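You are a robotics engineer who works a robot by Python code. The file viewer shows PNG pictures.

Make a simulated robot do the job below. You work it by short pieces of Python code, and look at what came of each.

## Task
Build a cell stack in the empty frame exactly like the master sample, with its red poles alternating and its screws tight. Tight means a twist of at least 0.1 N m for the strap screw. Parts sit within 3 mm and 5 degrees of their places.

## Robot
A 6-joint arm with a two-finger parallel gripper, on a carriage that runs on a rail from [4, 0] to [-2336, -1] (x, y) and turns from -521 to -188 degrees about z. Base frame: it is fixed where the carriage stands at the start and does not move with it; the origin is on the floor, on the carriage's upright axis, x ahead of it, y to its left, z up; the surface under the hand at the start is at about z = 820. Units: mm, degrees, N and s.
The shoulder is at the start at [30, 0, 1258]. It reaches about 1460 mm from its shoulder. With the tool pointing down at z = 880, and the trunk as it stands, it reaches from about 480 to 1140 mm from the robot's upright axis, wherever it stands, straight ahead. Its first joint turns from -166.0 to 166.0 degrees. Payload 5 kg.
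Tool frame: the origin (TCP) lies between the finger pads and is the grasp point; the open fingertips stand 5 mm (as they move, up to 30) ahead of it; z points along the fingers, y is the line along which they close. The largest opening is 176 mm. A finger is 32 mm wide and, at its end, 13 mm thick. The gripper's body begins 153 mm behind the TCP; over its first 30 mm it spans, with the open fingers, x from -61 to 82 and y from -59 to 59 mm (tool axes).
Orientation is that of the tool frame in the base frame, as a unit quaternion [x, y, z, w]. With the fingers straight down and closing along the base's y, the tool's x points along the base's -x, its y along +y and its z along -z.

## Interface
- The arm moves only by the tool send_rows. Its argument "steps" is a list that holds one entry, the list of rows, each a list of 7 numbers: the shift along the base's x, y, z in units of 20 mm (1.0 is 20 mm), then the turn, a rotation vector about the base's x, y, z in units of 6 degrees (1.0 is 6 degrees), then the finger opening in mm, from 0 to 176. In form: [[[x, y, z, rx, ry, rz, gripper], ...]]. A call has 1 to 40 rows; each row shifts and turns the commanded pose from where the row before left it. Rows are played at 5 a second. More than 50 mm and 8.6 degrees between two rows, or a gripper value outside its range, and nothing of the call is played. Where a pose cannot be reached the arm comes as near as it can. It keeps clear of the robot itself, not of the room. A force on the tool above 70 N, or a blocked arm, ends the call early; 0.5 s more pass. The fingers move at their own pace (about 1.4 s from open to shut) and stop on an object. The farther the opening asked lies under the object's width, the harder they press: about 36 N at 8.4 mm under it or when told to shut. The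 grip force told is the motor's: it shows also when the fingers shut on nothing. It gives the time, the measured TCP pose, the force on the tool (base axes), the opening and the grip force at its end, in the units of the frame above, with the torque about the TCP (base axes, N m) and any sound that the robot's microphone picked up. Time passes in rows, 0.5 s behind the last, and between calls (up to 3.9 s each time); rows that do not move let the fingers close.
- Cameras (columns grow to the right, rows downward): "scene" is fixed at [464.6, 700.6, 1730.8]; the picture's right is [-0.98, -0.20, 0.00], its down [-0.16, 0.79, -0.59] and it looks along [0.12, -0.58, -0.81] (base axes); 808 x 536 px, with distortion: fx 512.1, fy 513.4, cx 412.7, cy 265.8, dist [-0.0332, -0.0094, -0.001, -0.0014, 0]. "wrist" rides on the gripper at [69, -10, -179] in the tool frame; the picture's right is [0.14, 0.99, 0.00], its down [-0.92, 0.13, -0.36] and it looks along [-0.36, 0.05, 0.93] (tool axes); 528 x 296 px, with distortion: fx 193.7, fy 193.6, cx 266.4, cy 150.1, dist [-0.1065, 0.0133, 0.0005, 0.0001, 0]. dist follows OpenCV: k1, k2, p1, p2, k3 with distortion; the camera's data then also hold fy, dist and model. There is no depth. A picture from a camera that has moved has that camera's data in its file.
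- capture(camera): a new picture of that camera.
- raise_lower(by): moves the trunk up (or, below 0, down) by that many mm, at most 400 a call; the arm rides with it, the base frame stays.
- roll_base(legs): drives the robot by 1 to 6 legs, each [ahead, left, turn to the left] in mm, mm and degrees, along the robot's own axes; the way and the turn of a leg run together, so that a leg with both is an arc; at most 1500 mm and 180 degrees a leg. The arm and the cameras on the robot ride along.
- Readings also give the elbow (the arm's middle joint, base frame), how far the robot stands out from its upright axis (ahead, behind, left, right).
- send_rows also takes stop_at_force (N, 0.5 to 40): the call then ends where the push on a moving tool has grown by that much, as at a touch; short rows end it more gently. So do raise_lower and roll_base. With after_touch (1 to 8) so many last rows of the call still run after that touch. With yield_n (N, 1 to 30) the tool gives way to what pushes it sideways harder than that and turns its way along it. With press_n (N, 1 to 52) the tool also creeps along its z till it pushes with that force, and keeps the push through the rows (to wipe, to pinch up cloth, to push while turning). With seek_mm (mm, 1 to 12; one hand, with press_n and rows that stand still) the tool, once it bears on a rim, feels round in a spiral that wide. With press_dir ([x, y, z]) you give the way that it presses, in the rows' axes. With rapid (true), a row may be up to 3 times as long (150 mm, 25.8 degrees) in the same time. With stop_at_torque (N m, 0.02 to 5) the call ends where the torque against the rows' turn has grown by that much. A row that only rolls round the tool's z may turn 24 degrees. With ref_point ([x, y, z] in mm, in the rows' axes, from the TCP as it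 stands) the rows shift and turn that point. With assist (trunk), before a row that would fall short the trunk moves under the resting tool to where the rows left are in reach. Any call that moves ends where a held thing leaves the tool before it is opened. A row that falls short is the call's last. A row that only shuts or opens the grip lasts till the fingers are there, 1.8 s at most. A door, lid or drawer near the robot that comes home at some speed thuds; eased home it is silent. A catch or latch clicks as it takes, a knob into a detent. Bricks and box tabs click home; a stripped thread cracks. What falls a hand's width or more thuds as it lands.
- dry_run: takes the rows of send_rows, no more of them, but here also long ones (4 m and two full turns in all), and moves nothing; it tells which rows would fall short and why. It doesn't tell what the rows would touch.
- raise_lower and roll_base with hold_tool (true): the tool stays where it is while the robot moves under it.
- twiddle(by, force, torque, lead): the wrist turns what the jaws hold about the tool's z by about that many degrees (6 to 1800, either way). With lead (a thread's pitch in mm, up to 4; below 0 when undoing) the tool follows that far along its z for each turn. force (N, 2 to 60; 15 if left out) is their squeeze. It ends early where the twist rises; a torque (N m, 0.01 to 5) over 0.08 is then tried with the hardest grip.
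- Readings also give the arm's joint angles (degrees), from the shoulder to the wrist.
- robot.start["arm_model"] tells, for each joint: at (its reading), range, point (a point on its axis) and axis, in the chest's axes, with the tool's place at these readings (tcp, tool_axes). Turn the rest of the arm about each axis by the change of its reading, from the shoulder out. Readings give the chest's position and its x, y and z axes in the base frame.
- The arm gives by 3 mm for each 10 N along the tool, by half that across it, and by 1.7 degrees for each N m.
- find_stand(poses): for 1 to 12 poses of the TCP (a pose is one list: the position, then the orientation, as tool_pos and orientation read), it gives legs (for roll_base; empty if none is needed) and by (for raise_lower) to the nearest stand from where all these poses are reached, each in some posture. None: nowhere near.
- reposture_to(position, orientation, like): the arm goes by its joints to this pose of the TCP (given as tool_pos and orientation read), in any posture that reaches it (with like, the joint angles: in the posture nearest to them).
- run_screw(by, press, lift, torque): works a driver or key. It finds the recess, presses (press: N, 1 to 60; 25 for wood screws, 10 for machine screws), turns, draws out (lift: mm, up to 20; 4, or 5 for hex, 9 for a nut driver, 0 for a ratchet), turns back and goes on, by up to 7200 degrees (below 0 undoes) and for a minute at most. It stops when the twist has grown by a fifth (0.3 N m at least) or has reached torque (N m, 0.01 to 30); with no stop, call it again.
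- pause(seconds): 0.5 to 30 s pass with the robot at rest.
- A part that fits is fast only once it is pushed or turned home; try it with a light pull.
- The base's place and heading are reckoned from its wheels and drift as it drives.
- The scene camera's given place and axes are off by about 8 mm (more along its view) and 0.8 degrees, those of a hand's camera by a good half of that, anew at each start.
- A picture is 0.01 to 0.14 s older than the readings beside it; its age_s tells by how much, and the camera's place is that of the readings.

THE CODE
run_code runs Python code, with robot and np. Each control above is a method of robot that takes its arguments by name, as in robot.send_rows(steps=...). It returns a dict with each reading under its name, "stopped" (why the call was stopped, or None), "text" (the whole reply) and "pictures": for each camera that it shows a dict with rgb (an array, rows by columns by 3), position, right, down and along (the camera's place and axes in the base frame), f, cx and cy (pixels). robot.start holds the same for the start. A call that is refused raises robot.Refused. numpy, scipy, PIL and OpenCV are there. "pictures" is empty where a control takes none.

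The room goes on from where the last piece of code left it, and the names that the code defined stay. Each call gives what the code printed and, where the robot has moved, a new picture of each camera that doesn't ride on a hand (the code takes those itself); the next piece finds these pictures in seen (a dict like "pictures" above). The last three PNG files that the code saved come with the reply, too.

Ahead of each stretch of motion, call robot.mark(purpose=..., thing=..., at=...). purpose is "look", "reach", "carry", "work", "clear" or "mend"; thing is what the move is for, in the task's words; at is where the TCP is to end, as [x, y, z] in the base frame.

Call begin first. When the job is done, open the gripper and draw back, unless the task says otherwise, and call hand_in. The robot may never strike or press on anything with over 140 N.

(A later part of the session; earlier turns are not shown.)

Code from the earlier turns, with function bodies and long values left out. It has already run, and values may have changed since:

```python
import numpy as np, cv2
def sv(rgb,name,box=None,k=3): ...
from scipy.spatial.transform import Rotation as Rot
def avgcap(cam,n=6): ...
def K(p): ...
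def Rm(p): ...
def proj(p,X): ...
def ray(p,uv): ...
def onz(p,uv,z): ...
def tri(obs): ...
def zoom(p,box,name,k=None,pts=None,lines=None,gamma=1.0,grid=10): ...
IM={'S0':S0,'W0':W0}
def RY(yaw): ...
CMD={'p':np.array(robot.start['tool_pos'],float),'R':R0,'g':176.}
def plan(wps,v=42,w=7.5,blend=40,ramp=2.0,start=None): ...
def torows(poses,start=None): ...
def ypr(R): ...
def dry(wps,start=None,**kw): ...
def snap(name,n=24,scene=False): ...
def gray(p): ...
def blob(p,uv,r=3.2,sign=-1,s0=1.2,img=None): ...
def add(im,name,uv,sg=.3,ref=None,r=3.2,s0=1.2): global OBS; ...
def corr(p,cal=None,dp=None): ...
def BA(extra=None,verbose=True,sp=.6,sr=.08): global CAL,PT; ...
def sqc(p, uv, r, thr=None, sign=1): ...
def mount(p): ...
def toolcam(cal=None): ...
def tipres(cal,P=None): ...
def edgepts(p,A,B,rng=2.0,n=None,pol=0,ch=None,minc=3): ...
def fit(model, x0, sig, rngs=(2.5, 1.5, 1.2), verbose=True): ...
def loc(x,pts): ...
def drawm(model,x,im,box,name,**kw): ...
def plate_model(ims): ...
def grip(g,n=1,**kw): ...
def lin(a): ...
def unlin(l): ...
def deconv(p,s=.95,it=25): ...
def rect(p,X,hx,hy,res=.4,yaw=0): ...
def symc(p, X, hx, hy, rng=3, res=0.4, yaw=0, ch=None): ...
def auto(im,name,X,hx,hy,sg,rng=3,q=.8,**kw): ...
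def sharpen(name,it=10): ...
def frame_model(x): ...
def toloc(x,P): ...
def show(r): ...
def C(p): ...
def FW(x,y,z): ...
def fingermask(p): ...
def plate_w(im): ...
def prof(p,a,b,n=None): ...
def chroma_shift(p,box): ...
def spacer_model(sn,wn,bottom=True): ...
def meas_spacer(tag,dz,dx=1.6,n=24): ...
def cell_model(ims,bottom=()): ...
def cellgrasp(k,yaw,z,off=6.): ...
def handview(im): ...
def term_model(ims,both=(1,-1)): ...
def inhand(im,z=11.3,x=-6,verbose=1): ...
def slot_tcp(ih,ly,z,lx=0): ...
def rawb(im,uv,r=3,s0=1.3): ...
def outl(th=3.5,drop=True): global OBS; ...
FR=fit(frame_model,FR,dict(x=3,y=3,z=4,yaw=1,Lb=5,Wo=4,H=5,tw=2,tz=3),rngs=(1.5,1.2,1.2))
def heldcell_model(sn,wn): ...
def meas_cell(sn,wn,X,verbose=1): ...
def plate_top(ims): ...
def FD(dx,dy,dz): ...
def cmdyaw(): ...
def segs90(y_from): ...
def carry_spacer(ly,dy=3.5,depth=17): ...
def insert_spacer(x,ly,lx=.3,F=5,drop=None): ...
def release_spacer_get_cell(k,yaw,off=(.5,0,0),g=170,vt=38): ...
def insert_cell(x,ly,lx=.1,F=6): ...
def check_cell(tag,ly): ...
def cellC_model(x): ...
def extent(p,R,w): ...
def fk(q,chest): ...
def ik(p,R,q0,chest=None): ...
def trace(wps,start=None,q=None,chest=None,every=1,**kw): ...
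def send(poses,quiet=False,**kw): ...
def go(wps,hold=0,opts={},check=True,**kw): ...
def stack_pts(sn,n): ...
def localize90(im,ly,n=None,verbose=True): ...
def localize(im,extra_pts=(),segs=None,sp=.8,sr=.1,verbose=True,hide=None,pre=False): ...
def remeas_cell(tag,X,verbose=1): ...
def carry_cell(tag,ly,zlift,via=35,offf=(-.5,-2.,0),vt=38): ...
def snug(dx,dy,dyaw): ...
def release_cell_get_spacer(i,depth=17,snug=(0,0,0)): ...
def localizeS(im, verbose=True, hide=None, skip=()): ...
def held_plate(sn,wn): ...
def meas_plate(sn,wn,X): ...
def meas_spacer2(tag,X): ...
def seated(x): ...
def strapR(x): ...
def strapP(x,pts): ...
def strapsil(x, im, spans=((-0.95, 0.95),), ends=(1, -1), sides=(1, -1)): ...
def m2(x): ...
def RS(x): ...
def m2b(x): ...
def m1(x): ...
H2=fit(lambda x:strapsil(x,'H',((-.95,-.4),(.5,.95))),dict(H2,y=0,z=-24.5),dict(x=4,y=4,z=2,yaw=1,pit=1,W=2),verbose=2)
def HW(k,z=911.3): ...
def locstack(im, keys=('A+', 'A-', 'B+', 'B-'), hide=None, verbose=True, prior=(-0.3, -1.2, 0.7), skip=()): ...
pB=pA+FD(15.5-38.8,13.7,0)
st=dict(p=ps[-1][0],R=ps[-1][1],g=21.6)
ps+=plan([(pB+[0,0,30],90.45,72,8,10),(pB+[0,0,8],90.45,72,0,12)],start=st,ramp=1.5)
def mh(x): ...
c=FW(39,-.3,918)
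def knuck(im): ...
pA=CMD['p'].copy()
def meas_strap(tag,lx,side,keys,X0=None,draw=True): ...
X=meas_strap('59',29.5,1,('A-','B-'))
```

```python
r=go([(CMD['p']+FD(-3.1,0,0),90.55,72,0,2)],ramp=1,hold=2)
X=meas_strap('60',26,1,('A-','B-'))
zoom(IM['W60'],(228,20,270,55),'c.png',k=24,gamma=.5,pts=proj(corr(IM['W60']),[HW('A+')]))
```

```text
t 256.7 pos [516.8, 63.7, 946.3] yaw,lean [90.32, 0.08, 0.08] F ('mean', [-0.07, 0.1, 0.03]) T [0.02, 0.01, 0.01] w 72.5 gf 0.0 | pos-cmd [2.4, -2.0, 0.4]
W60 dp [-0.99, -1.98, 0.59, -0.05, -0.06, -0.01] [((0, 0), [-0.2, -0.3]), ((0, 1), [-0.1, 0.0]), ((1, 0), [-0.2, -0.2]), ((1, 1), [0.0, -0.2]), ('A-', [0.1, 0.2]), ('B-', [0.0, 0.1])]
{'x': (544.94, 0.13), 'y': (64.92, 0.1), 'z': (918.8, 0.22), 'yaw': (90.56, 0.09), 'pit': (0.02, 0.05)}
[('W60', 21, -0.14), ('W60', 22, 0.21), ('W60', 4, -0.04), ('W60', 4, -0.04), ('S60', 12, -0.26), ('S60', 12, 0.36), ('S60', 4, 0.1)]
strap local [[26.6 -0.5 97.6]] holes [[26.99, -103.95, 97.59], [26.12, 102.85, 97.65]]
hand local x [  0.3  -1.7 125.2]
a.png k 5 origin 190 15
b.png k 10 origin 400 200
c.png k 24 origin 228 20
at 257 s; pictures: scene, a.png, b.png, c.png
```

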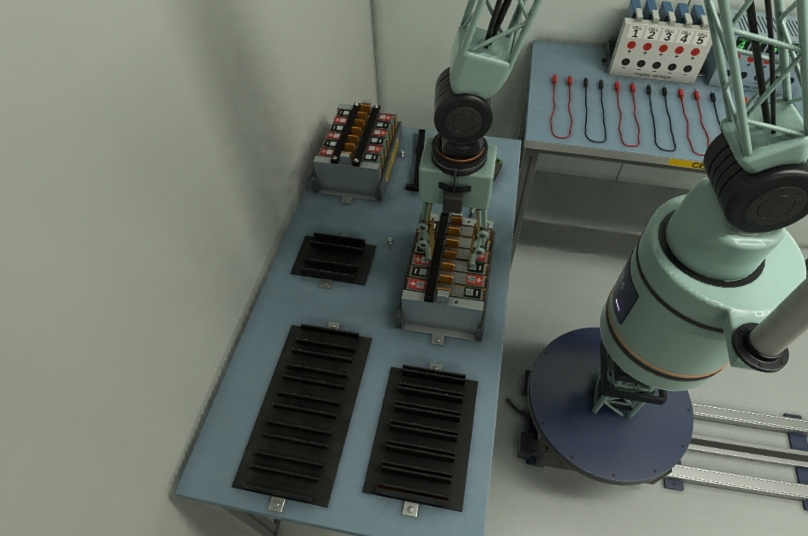

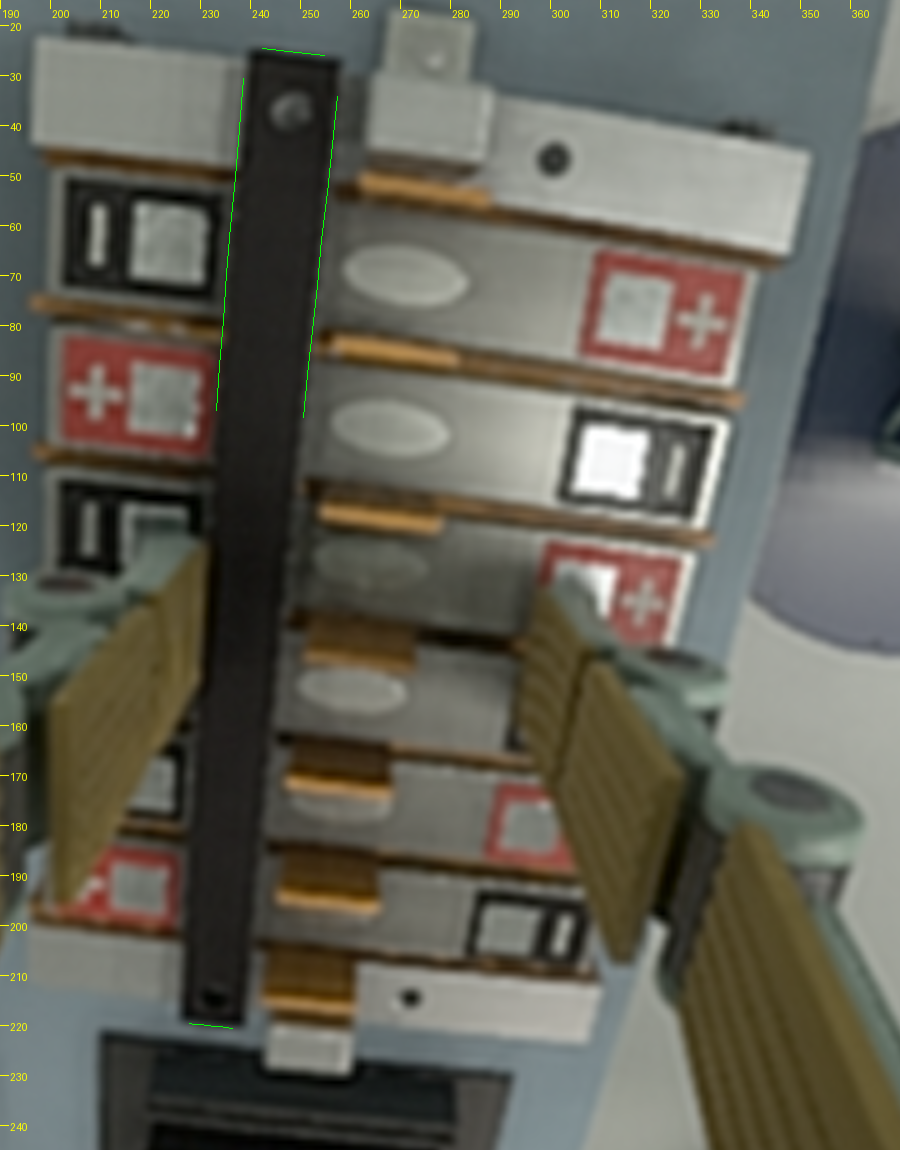

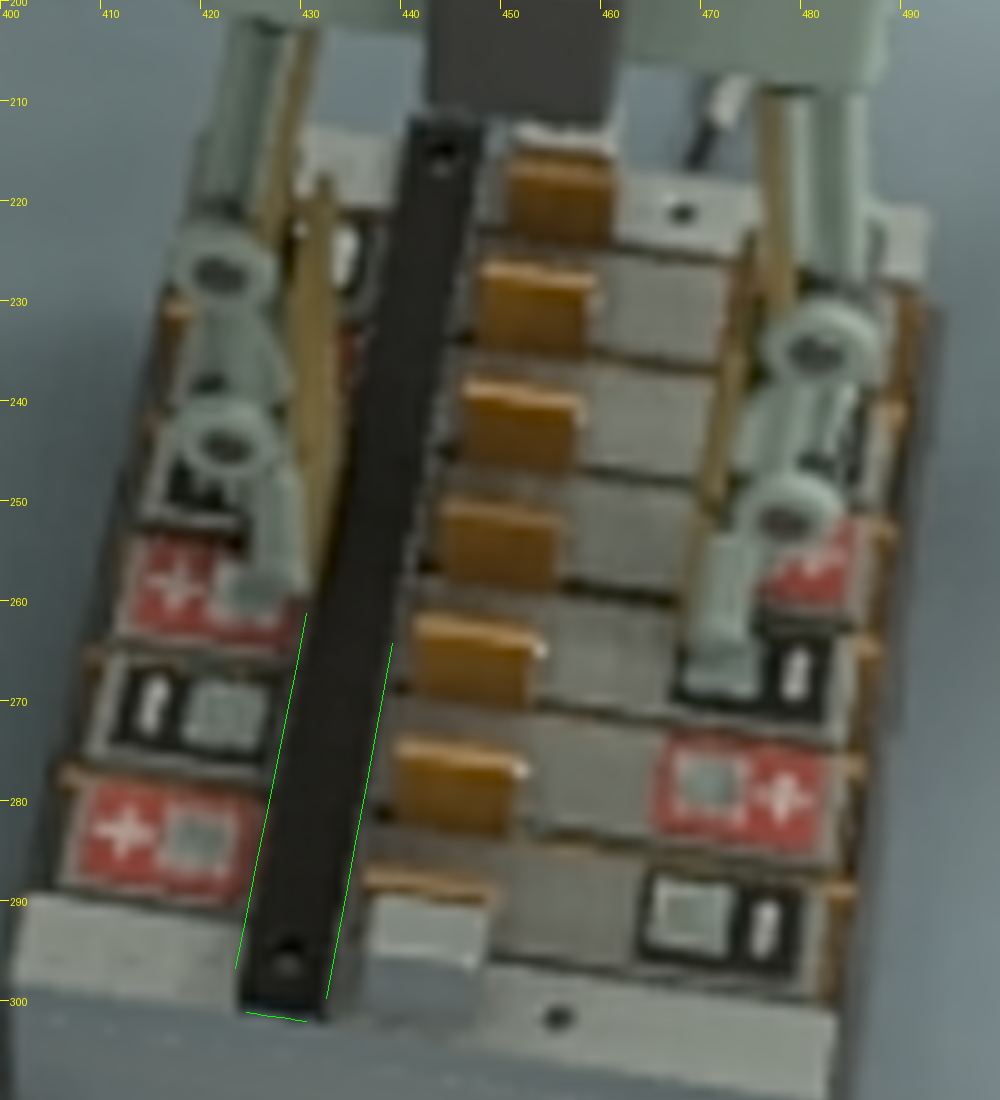

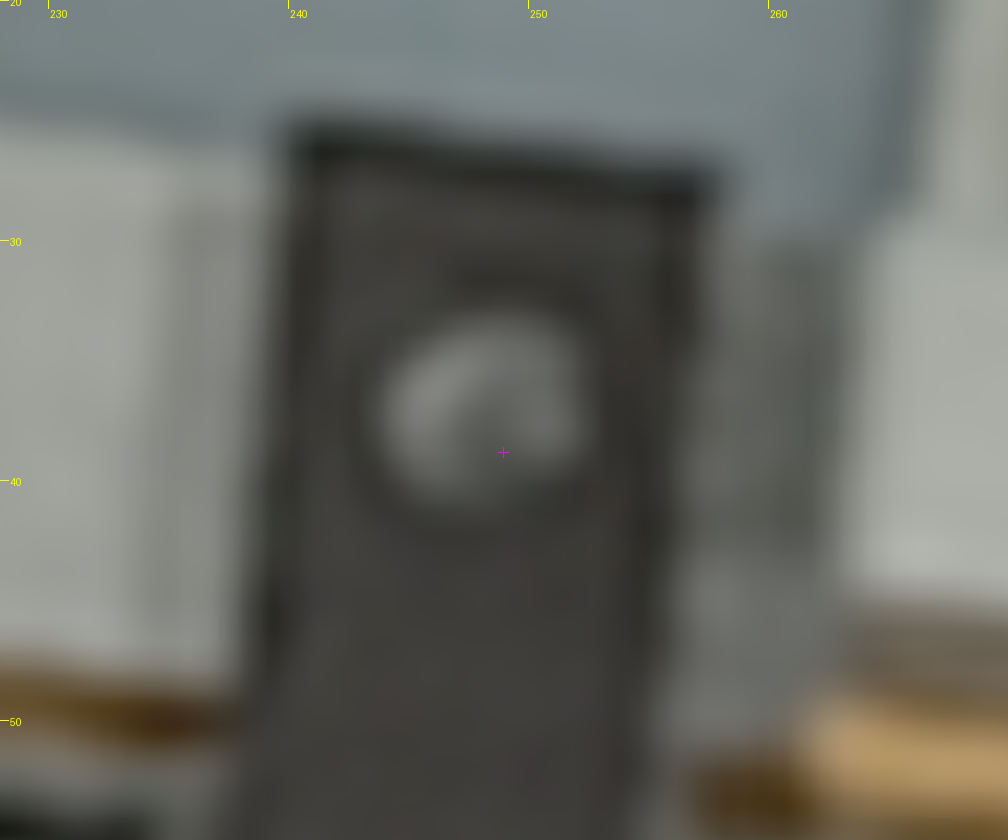

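```python
pA=CMD['p'].copy()
ps=plan([(pA+FD(-.65,0,0),None,72,0,1)],ramp=1); ps+=[ps[-1]]
send(ps,quiet=True)
robot.mark(purpose="reach",thing="second strap",at=[647.7,-301.0,862.0])
hov=np.array([647.7,-301.0,900])-[1.5,-1.3,0]
r=go([(pA+FD(2.5,0,0.5),None,72,1,4),(pA+FD(2.5,0,40),None,72,15,20),((590,-130,985),94,72,60),((hov[0],hov[1],960),96.6,34,40),(hov,96.6,34)],hold=1,ramp=1.5)
p=snap('W61',16); s=snap('S61',12,scene=True); sharpen('W61')
IM['W61']['dp']=np.array([-.5,-1.2,.7,0,0,0])
handview('W61')
H1=fit(lambda x:strapsil(x,'H',((-.95,-.2),(.3,.9)),ends=(-1,1)),dict(H2,x=0,y=0,z=-62,yaw=0,pit=0,L=113.6,T=7.5),dict(x=4,y=4,z=4,yaw=1,pit=.2,W=1),rngs=(3,2,1.5,1.2),verbose=2)
drawm(lambda x:strapsil(x,'H'),H1,'H',(100,0,430,280),'a.png',k=4,gamma=.6)
zoom(s,(400,200,500,310),'b.png',k=10,gamma=.7)
```

```text
t 261.0 pos [648.0, -300.1, 899.9] yaw,lean [96.32, 0.31, 0.18] F [-0.4, -0.8, 0.2] T [-0.03, -0.05, 0.0] w 34.3 gf 0.0 | pos-cmd [1.8, -0.4, -0.1]
{'x': (1.57, 0.16), 'y': (0.73, 0.11), 'z': (-62.11, 0.38), 'yaw': (0.24, 0.09), 'pit': (-0.02, 0.2), 'W': (8.98, 0.1)}
[('H', 22, 0.07), ('H', 10, -0.25), ('H', 22, -0.03), ('H', 13, 0.13), ('H', 4, -0.0), ('H', 4, -0.01)]
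a.png k 4 origin 100 0
b.png k 10 origin 400 200
at 261 s; pictures: scene, a.png, b.png
```

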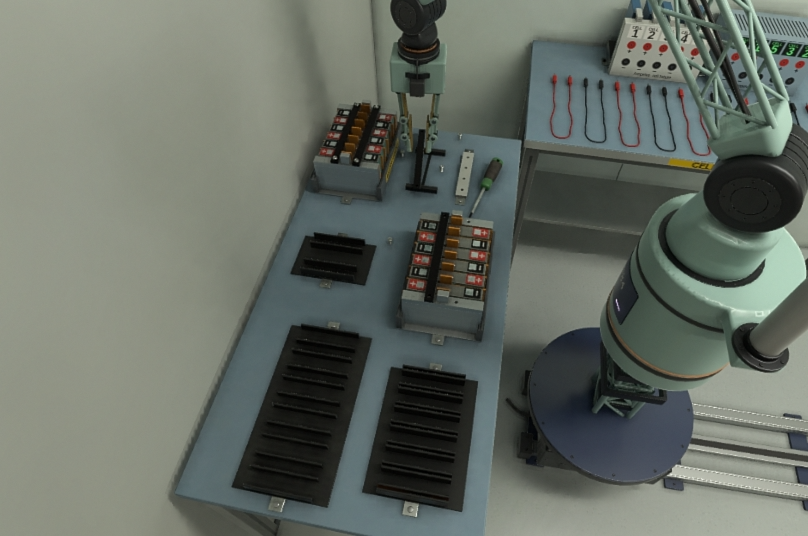

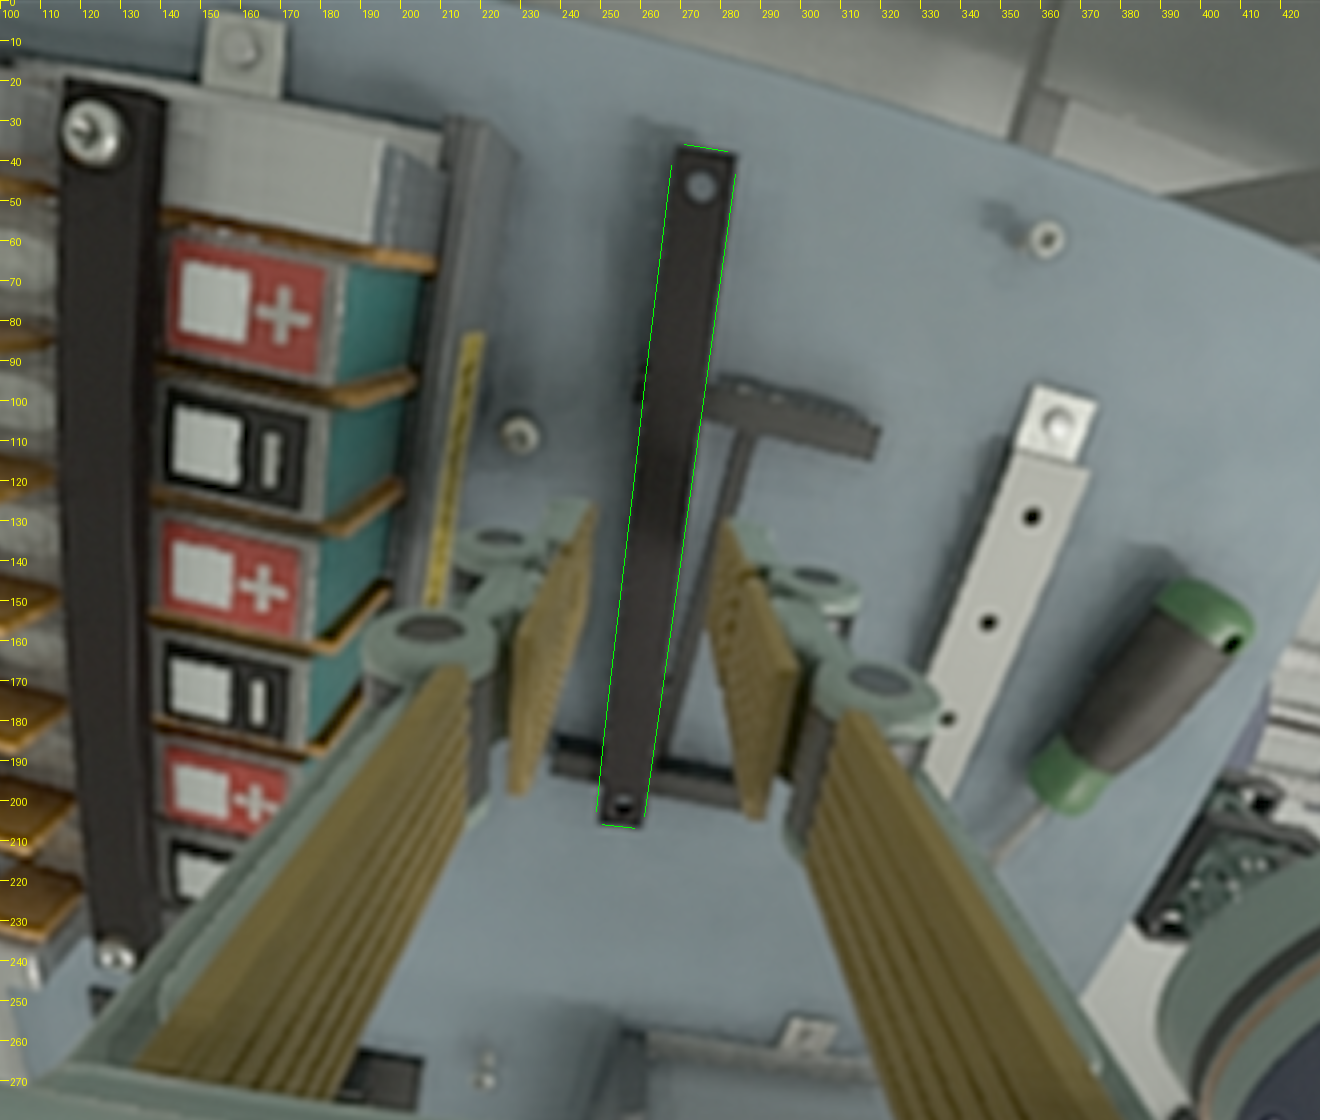

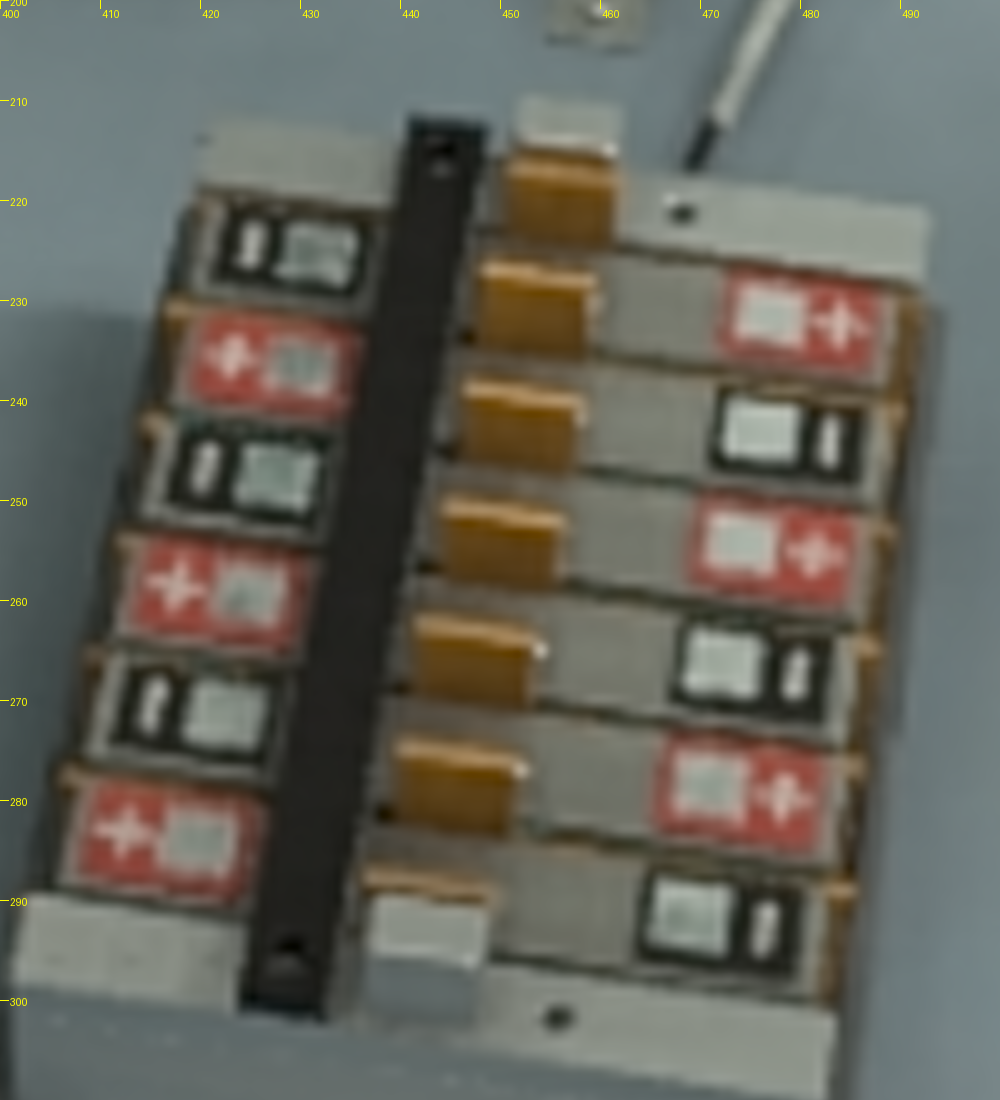

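```python
tgt=CMD['p']+Rot.from_euler('z',96.6,degrees=True).apply([0,.7,-37.2])
r=go([(tgt,None,28)],v=20,opts=dict(stop_at_force=10))
assert not r['stopped']
r=grip(0,2)
assert 15<r['width']<20
p=snap('W62',12); sharpen('W62'); handview('W62')
H1=fit(lambda x:strapsil(x,'H',((-.95,-.4),(.5,.95))),dict(H1,y=0,z=-25),dict(x=4,y=4,z=2,yaw=1,pit=.2,W=1),verbose=2)
hov=FW(-40,-.15-H1['x'],952.5)-np.array([1.5,-1.0,0])
robot.mark(purpose="carry",thing="second strap",at=[float(v) for v in FW(-39,-.15-H1['x'],944)])
p0=CMD['p'].copy()
r=go([(p0+[0,0,22],None,0,10,25),(p0+[-25,50,125],95,0,50),((hov[0],hov[1],990),90.45,0,15),(hov,90.45,0,0,18)],hold=2)
p=snap('W63',16); s=snap('S63',12,scene=True); sharpen('W63')
ex=locstack('W63',keys=('A-',),skip=[(i,0) for i in range(5)])
def mh(x): return strapsil(x,'W63',((-.95,-.4),(.55,.95)))+strapsil(x,'S63',((.2,.95),),ends=(1,))
c=FW(-40,0,927)
X=fit(mh,dict(H1,x=c[0],y=c[1],z=c[2],yaw=90.4,pit=0,T=6.5),dict(x=4,y=4,z=4,yaw=1,pit=1,W=1,L=.3),rngs=(3,2,1.5,1.2),verbose=2)
print('strap local',toloc(FR,[X['x'],X['y'],X['z']]))
drawm(mh,X,'W63',(150,15,340,245),'a.png',k=5,gamma=.7)
drawm(mh,X,'S63',(410,200,510,315),'b.png',k=10,gamma=.7)
```

```text
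t 263.0 pos [647.3, -300.5, 863.3] yaw,lean [96.32, 0.31, 0.18] F [-0.1, 0.2, 0.0] T [0.0, 0.0, -0.02] w 27.6 gf 0.0 | pos-cmd [1.8, -0.7, 0.5]
t 263.9 pos [647.4, -300.5, 863.3] yaw,lean [96.32, 0.32, 0.02] F ('mean', [0.13, 0.21, 0.39]) T [0.01, 0.04, -0.01] w 17.7 gf 35.9 | pos-cmd [1.9, -0.7, 0.5]
{'x': (1.36, 0.17), 'y': (-0.09, 0.09), 'z': (-24.46, 0.33), 'yaw': (0.22, 0.06), 'pit': (0.01, 0.2), 'W': (9.05, 0.09)}
[('H', 20, -0.03), ('H', 11, 0.24), ('H', 17, 0.04), ('H', 9, -0.03), ('H', 4, 0.01), ('H', 4, -0.01)]
t 267.8 pos [480.4, 62.5, 954.2] yaw,lean [90.33, 0.4, 0.24] F ('mean', [0.34, 0.1, -1.22]) T [-0.03, -0.02, 0.0] w 17.7 gf 35.1 | pos-cmd [3.5, -2.1, 1.7]
W63 dp [-1.79, -1.63, 0.61, 0.04, -0.04, -0.05] [((0, 1), [-0.1, 0.1]), ((1, 1), [-0.2, -0.1]), ((2, 1), [0.3, -0.0])]
{'x': (480.4, 0.08), 'y': (64.06, 0.33), 'z': (933.36, 1.19), 'yaw': (90.72, 0.05), 'pit': (-0.83, 0.62), 'L': (113.67, 0.23), 'W': (8.71, 0.09)}
[('W63', 21, 0.07), ('W63', 9, -0.17), ('W63', 21, -0.1), ('W63', 9, 0.03), ('W63', 4, -0.05), ('W63', 4, -0.0), ('S63', 11, 0.12), ('S63', 12, 0.1), ('S63', 4, -0.01)]
strap local [[-38.   -1.  112.2]]
a.png k 5 origin 150 15
b.png k 10 origin 410 200
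at 268 s; pictures: scene, a.png, b.png
```

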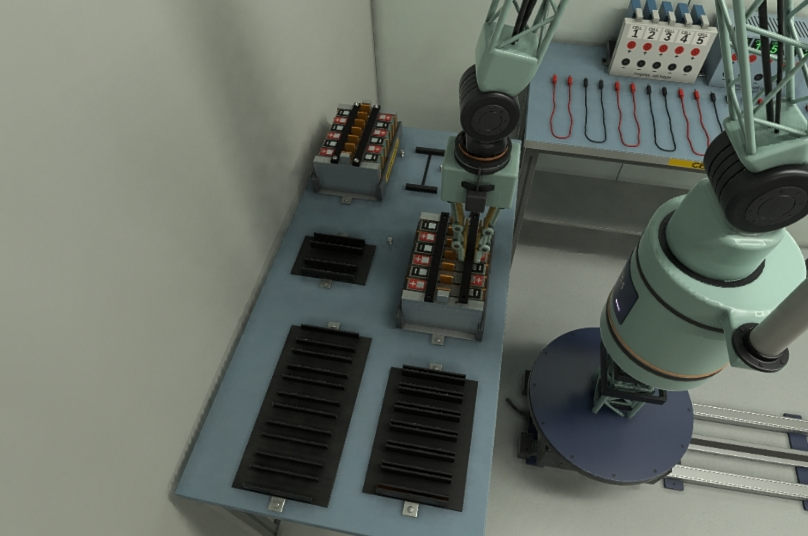

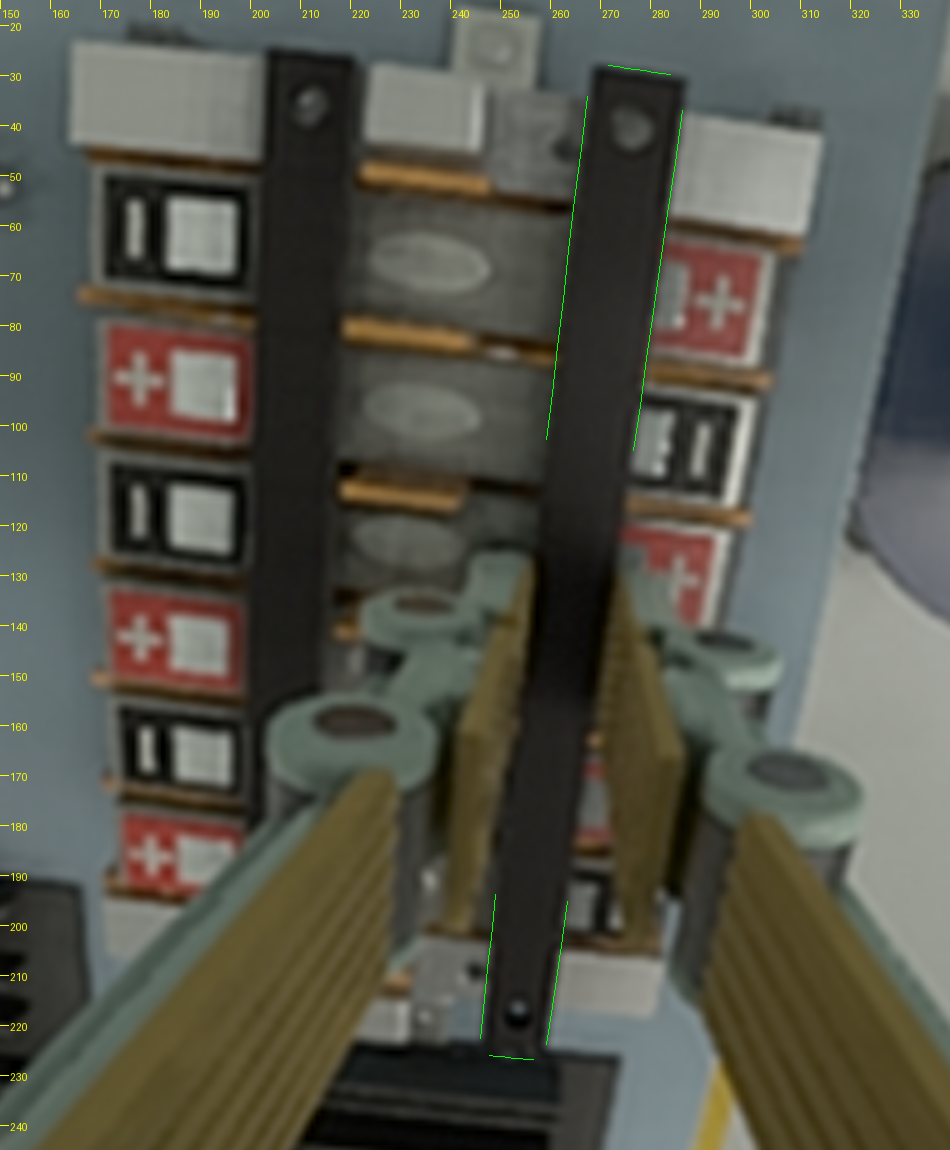

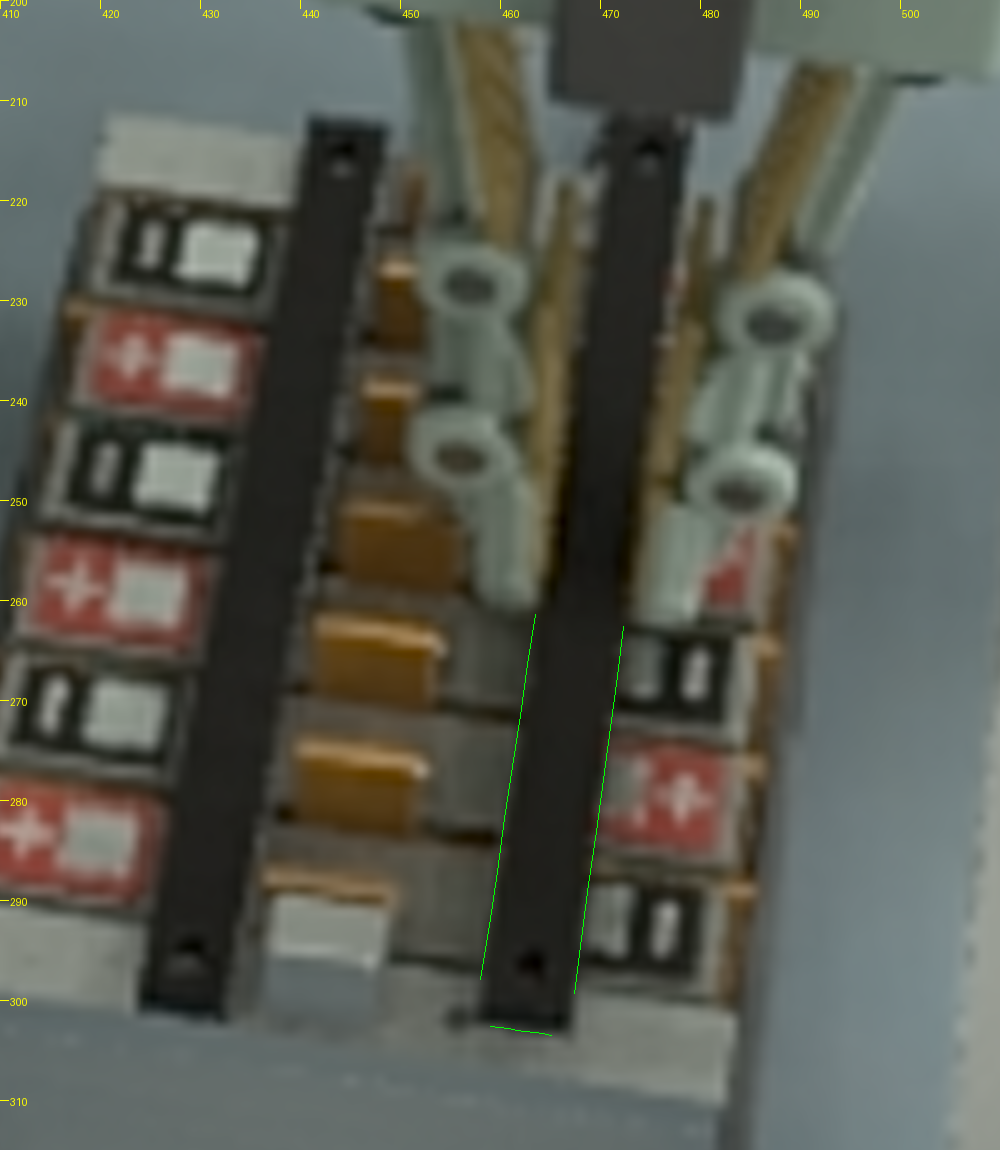

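```python
print(np.round(toloc(FR,corr(IM['W63'])['position'])[0]-[5.5,-69.5,175.0],1))
tgt=CMD['p']+FD(-.3,.4,-10.0)
r=go([(tgt,None,0)],v=2.5,ramp=1,opts=dict(stop_at_force=4),hold=2)
p=snap('W64',12); s=snap('S64',12,scene=True); sharpen('W64')
ex=locstack('W64',keys=(),skip=[(i,0) for i in range(5)])
hl=toloc(FR,corr(IM['W64'])['position'])[0]-[5.5,-69.5,175.0]; print('hand',np.round(hl,1))
def mh(x): return strapsil(x,'W64',((-.95,-.4),(.55,.95)))+strapsil(x,'S64',((.2,.95),),ends=(1,))
c=FW(hl[0],0,hl[2]+821.18-24)
X=fit(mh,dict(H1,x=c[0],y=c[1],z=c[2],yaw=90.6,pit=0,T=6.5),dict(x=4,y=4,z=.7,yaw=1,pit=.2,W=1,L=.3),rngs=(3,2,1.5,1.2),verbose=2)
print('strap local',toloc(FR,[X['x'],X['y'],X['z']]))
drawm(mh,X,'W64',(190,15,310,75),'a.png',k=11,gamma=.7,pts=proj(corr(IM['W64']),[HW('A+'),HW('A-')]))
drawm(mh,X,'S64',(410,200,510,315),'b.png',k=10,gamma=.7)
```

```text
[-36.3  -2.6 132.8]
t 269.3 pos [480.1, 63.0, 949.2] yaw,lean [90.33, 0.4, 0.24] F [-0.4, -0.4, 0.5] T [-0.01, -0.05, -0.01] w 17.7 gf 35.5 | pos-cmd [3.3, -1.7, -0.1]
  > stopped in row 5: the force on the tool changed by as much as was asked; the commanded pose now lies on the row's line, as far along as the tool got
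W64 dp [-1.06, -2.03, 0.54, 0.07, -0.02, -0.05] [((0, 1), [-0.2, 0.0]), ((1, 1), [-0.1, -0.0]), ((2, 1), [0.3, -0.1])]
hand [-36.9  -1.8 127.6]
{'x': (479.71, 0.07), 'y': (63.95, 0.14), 'z': (925.77, 0.41), 'yaw': (90.61, 0.05), 'pit': (0.0, 0.19), 'L': (113.74, 0.13), 'W': (8.86, 0.07)}
[('W64', 22, 0.12), ('W64', 9, -0.22), ('W64', 19, -0.09), ('W64', 8, 0.08), ('W64', 4, -0.04), ('W64', 4, -0.0), ('S64', 12, 0.07), ('S64', 12, 0.24), ('S64', 4, 0.03)]
strap local [[-38.7  -1.2 104.6]]
a.png k 11 origin 190 15
b.png k 10 origin 410 200
at 269 s; pictures: scene, a.png, b.png
```

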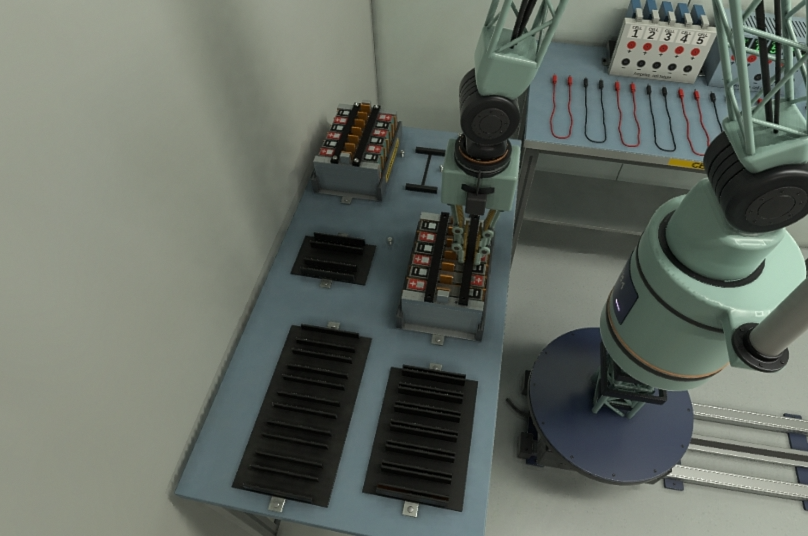

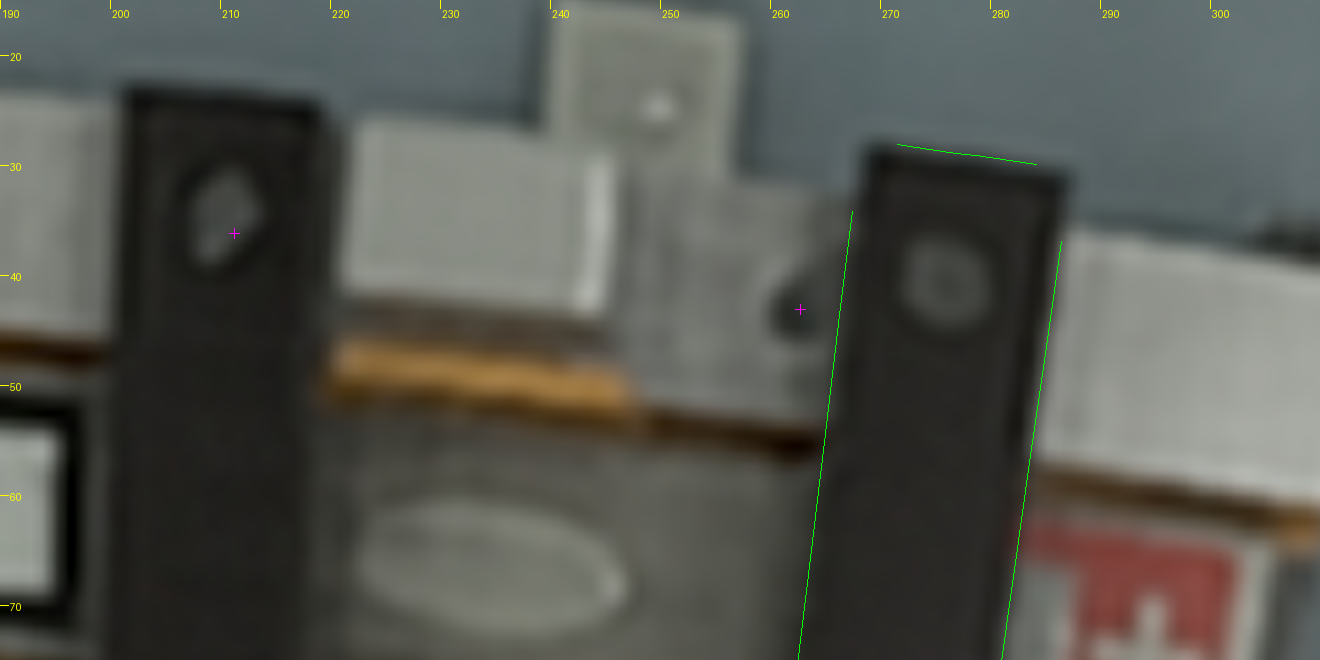

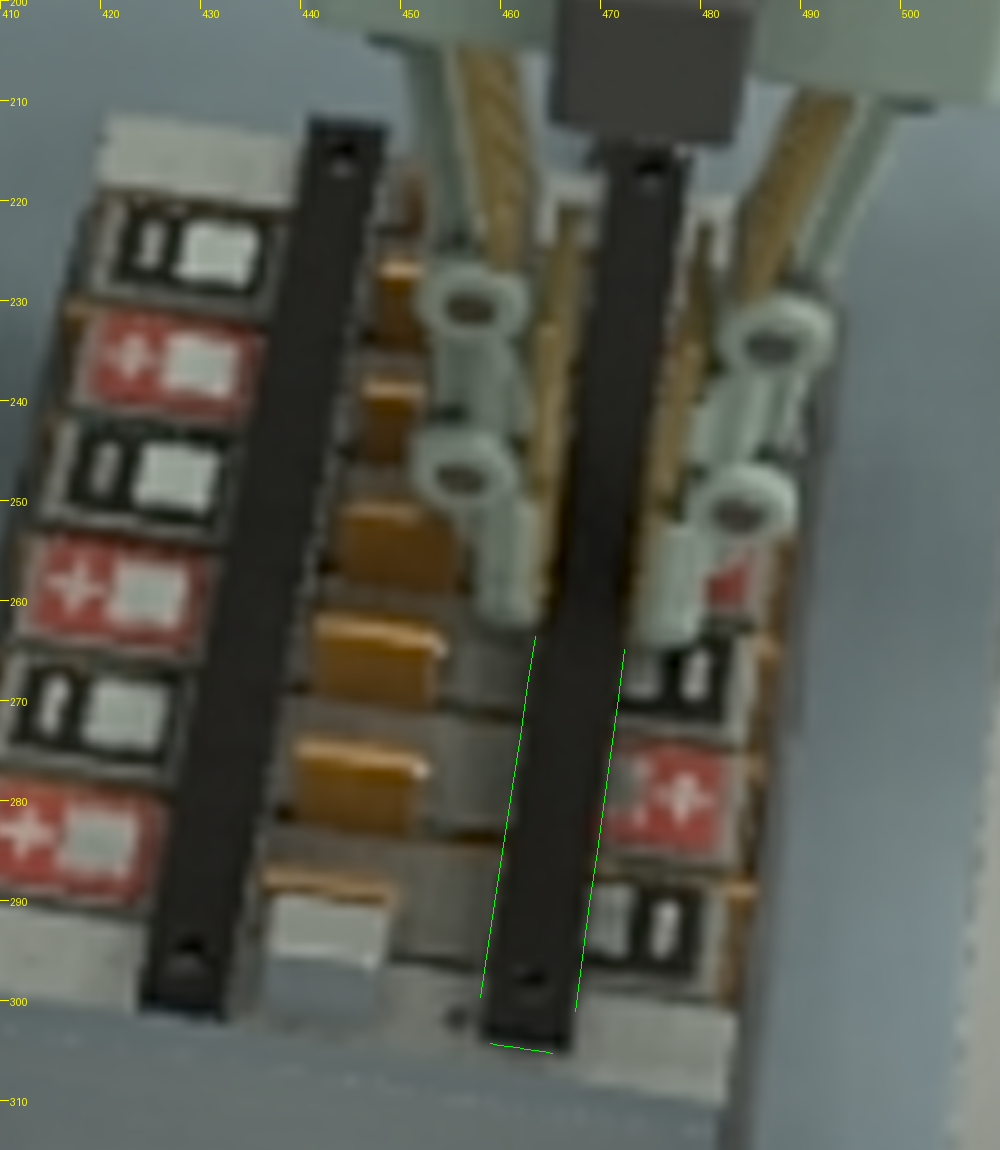

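```python
pA=CMD['p'].copy()
r=go([(pA+FD(-3.5,.6,0),None,0,2),(pA+FD(-6.3,1.0,-2.5),None,0,2),(pA+FD(-6.3,1.0,-7.0),None,0)],v=2.2,ramp=1,opts=dict(stop_at_force=4),hold=2)
p=snap('W65',12); s=snap('S65',12,scene=True); sharpen('W65')
ex=locstack('W65',keys=('A-',),skip=[(i,0) for i in range(5)])
hl=toloc(FR,corr(IM['W65'])['position'])[0]-[5.5,-69.5,175.0]; print('hand',np.round(hl,1))
def mh(x): return strapsil(x,'W65',((-.95,-.4),(.55,.95)))+strapsil(x,'S65',((.2,.95),),ends=(1,))
c=FW(hl[0]-1,0,hl[2]+821.18-24)
X=fit(mh,dict(H1,x=c[0],y=c[1],z=c[2],yaw=90.6,pit=0,T=6.5),dict(x=4,y=4,z=.7,yaw=1,pit=.2,W=1,L=.3),rngs=(3,2,1.5,1.2),verbose=2)
print('strap local',toloc(FR,[X['x'],X['y'],X['z']]))
drawm(mh,X,'W65',(190,15,310,75),'a.png',k=11,gamma=.7,pts=proj(corr(IM['W65']),[HW('A+'),HW('A-')]))
drawm(mh,X,'S65',(410,200,510,315),'b.png',k=10,gamma=.7)
```

```text
t 271.2 pos [473.6, 63.4, 943.3] yaw,lean [90.33, 0.4, 0.24] F [0.1, 0.6, 2.3] T [0.37, 0.03, 0.06] w 17.7 gf 35.7 | pos-cmd [3.1, -2.3, 0.0]
  > stopped in row 7: the force on the tool changed by as much as was asked; the commanded pose now lies on the row's line, as far along as the tool got
W65 dp [-0.49, -2.55, 2.96, 0.08, 0.07, -0.12] [((0, 1), [-0.1, -0.0]), ((1, 1), [-0.1, -0.0]), ((2, 1), [0.3, -0.1]), ((3, 1), [0.2, 0.0]), ('A-', [-0.1, 0.0])]
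hand [-42.7  -1.9 122.2]
{'x': (473.59, 0.07), 'y': (64.6, 0.14), 'z': (921.37, 0.44), 'yaw': (90.72, 0.05), 'pit': (0.02, 0.2), 'L': (114.07, 0.15), 'W': (8.77, 0.07)}
[('W65', 22, 0.1), ('W65', 7, -0.11), ('W65', 21, -0.08), ('W65', 9, 0.01), ('W65', 4, -0.04), ('W65', 4, 0.01), ('S65', 11, 0.02), ('S65', 12, 0.12), ('S65', 4, -0.01)]
strap local [[-44.8  -0.5 100.2]]
a.png k 11 origin 190 15
b.png k 10 origin 410 200
at 271 s; pictures: scene, a.png, b.png
```

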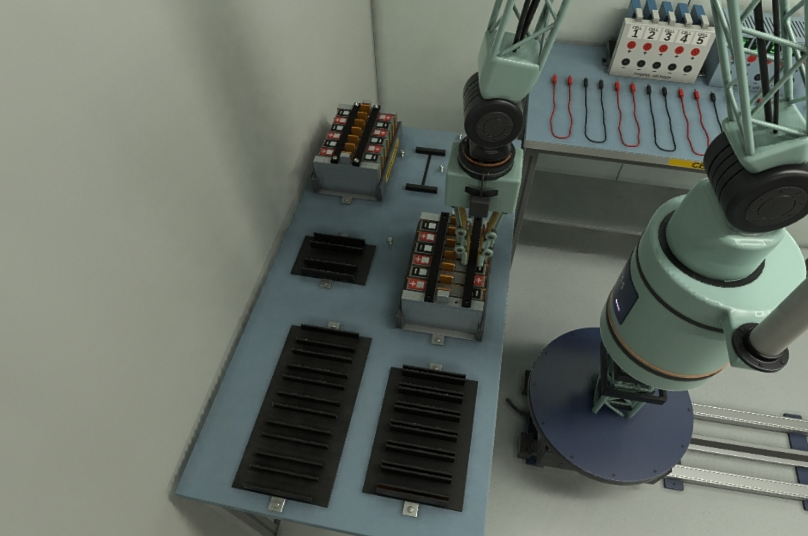

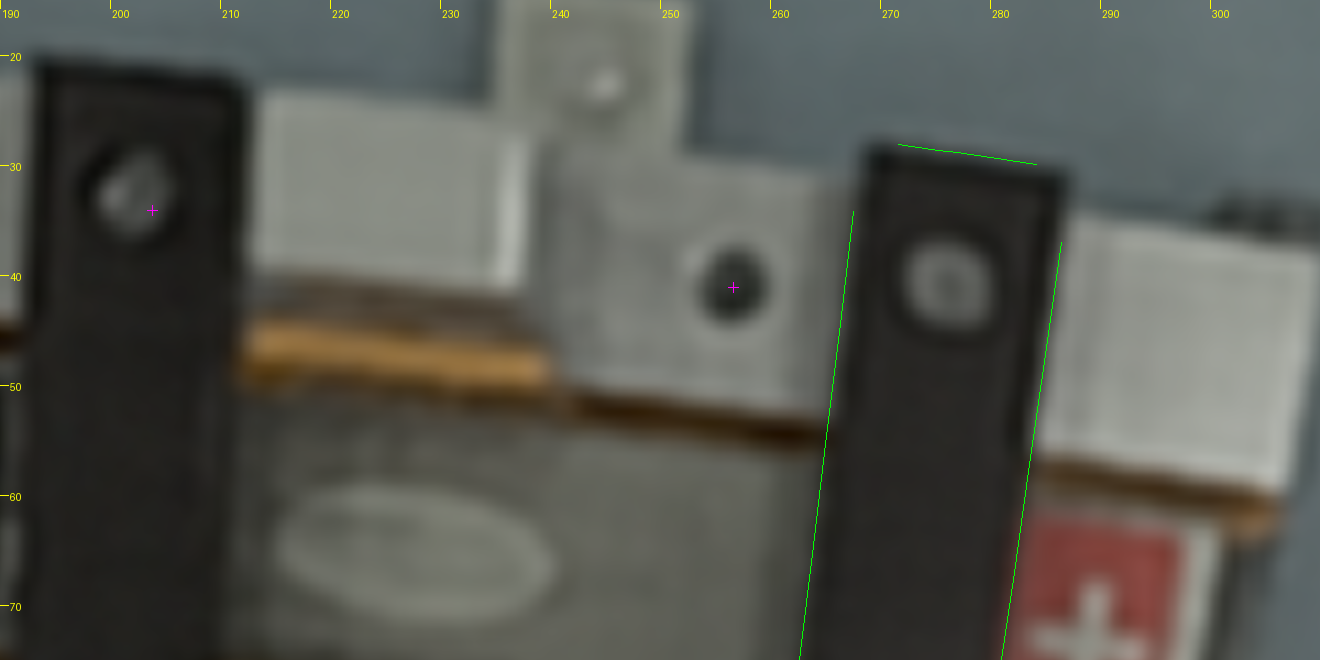

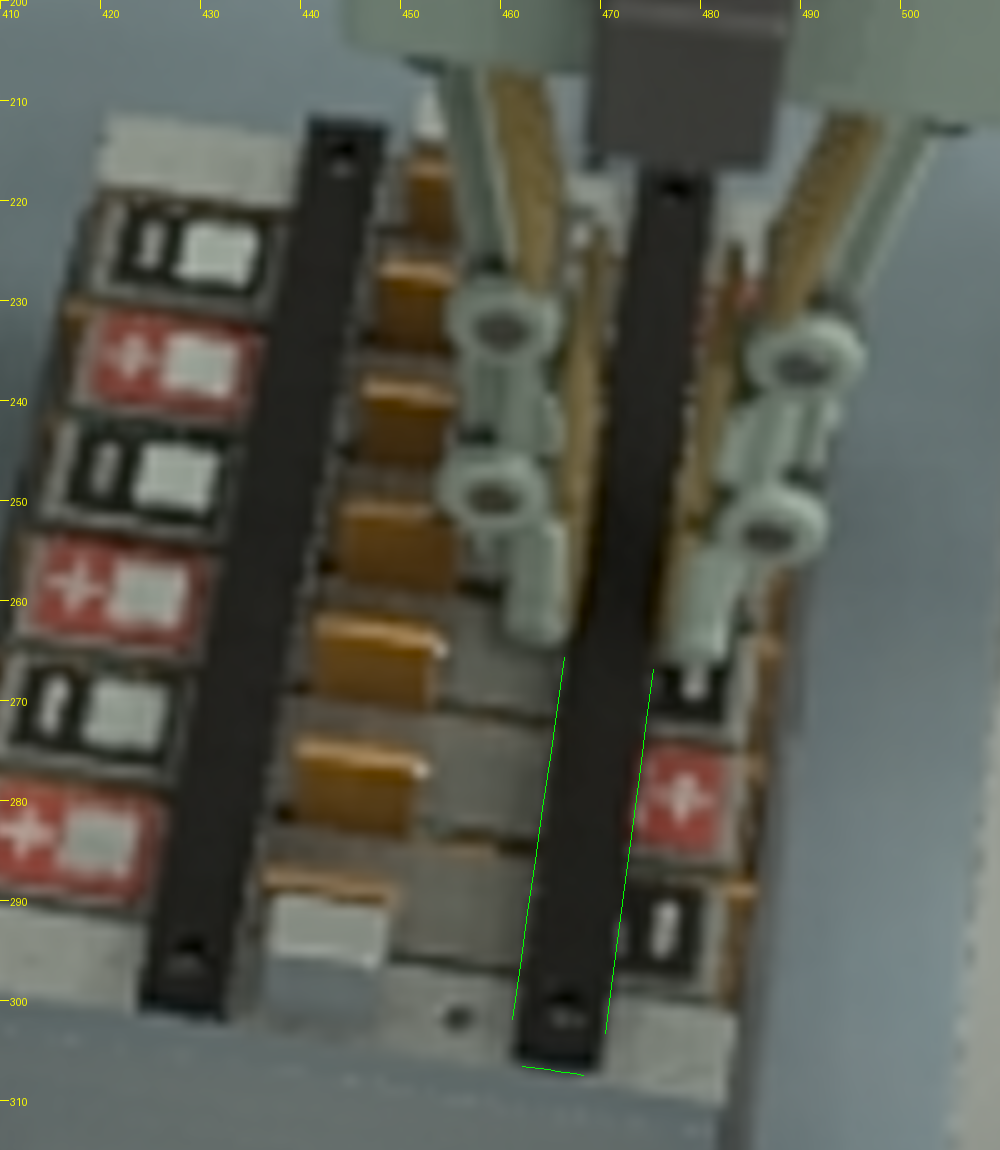

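```python
robot.mark(purpose="clear",thing="second strap",at=[float(v) for v in CMD['p']+[0,0,30]])
r=grip(21.6,2)
pA=CMD['p'].copy()
pB=pA+FD(-8.5+44.8,1.7,1.0)
robot.mark(purpose="reach",thing="second strap",at=[float(v) for v in pB])
ps=plan([(pA+[0,0,30],None,21.6)],v=15,ramp=1)
st=dict(p=ps[-1][0],R=ps[-1][1],g=21.6)
ps+=plan([(pB+[0,0,29],90.5,100,8,11),(pB+[0,0,8],90.5,100,0,12)],start=st,ramp=1.5)
r=send(ps)
r=go([(pB+[0,0,-3],None,100)],v=2.2,ramp=1,opts=dict(stop_at_force=4),hold=1)
X=meas_strap('66',-44.8,-1,('A-',))
o=knuck('W66'); print([(np.round(n,1).tolist(),np.round(P[1:],1).tolist()) for n,P in o])
```

```text
t 272.1 pos [473.6, 63.5, 943.3] yaw,lean [90.33, 0.4, 0.24] F ('mean', [0.06, -0.11, 0.18]) T [0.01, 0.0, 0.0] w 21.9 gf 0.1 | pos-cmd [3.1, -2.2, 0.0]
t 274.6 pos [510.6, 65.2, 953.4] yaw,lean [90.41, 0.16, 0.16] F [0.2, 0.3, 0.9] T [-0.01, 0.0, -0.02] w 100.1 gf 0.2 | pos-cmd [3.8, -2.4, 1.1]
t 276.2 pos [510.0, 66.9, 944.7] yaw,lean [90.4, 0.08, 0.08] F [0.5, -0.6, -0.1] T [0.04, -0.01, 0.01] w 100.1 gf 0.0 | pos-cmd [3.2, -0.7, 3.4]
W66 dp [-0.21, -0.96, 0.81, -0.02, 0.02, -0.03] [((0, 1), [0.1, 0.1]), ((1, 1), [-0.0, 0.0]), ('A-', [-0.0, -0.0])]
{'x': (473.28, 0.12), 'y': (63.63, 0.11), 'z': (919.91, 0.23), 'yaw': (90.71, 0.08), 'pit': (-0.01, 0.05)}
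[('W66', 20, 0.3), ('W66', 19, -0.32), ('W66', 4, -0.05), ('W66', 4, 0.05), ('S66', 12, 0.03), ('S66', 12, -0.04), ('S66', 4, -0.12)]
strap local [[-45.1  -1.4  98.7]] holes [[-44.4, -104.84, 98.75], [-45.81, 101.95, 98.7]]
hand local x [ -6.2   0.8 123. ]
a.png k 5 origin 190 15
b.png k 10 origin 400 200
[([186.1, 130.8], [-65.4, 24.1]), ([341.5, 150.1], [65.7, 23.9])]
at 276 s; pictures: scene, a.png, b.png
```

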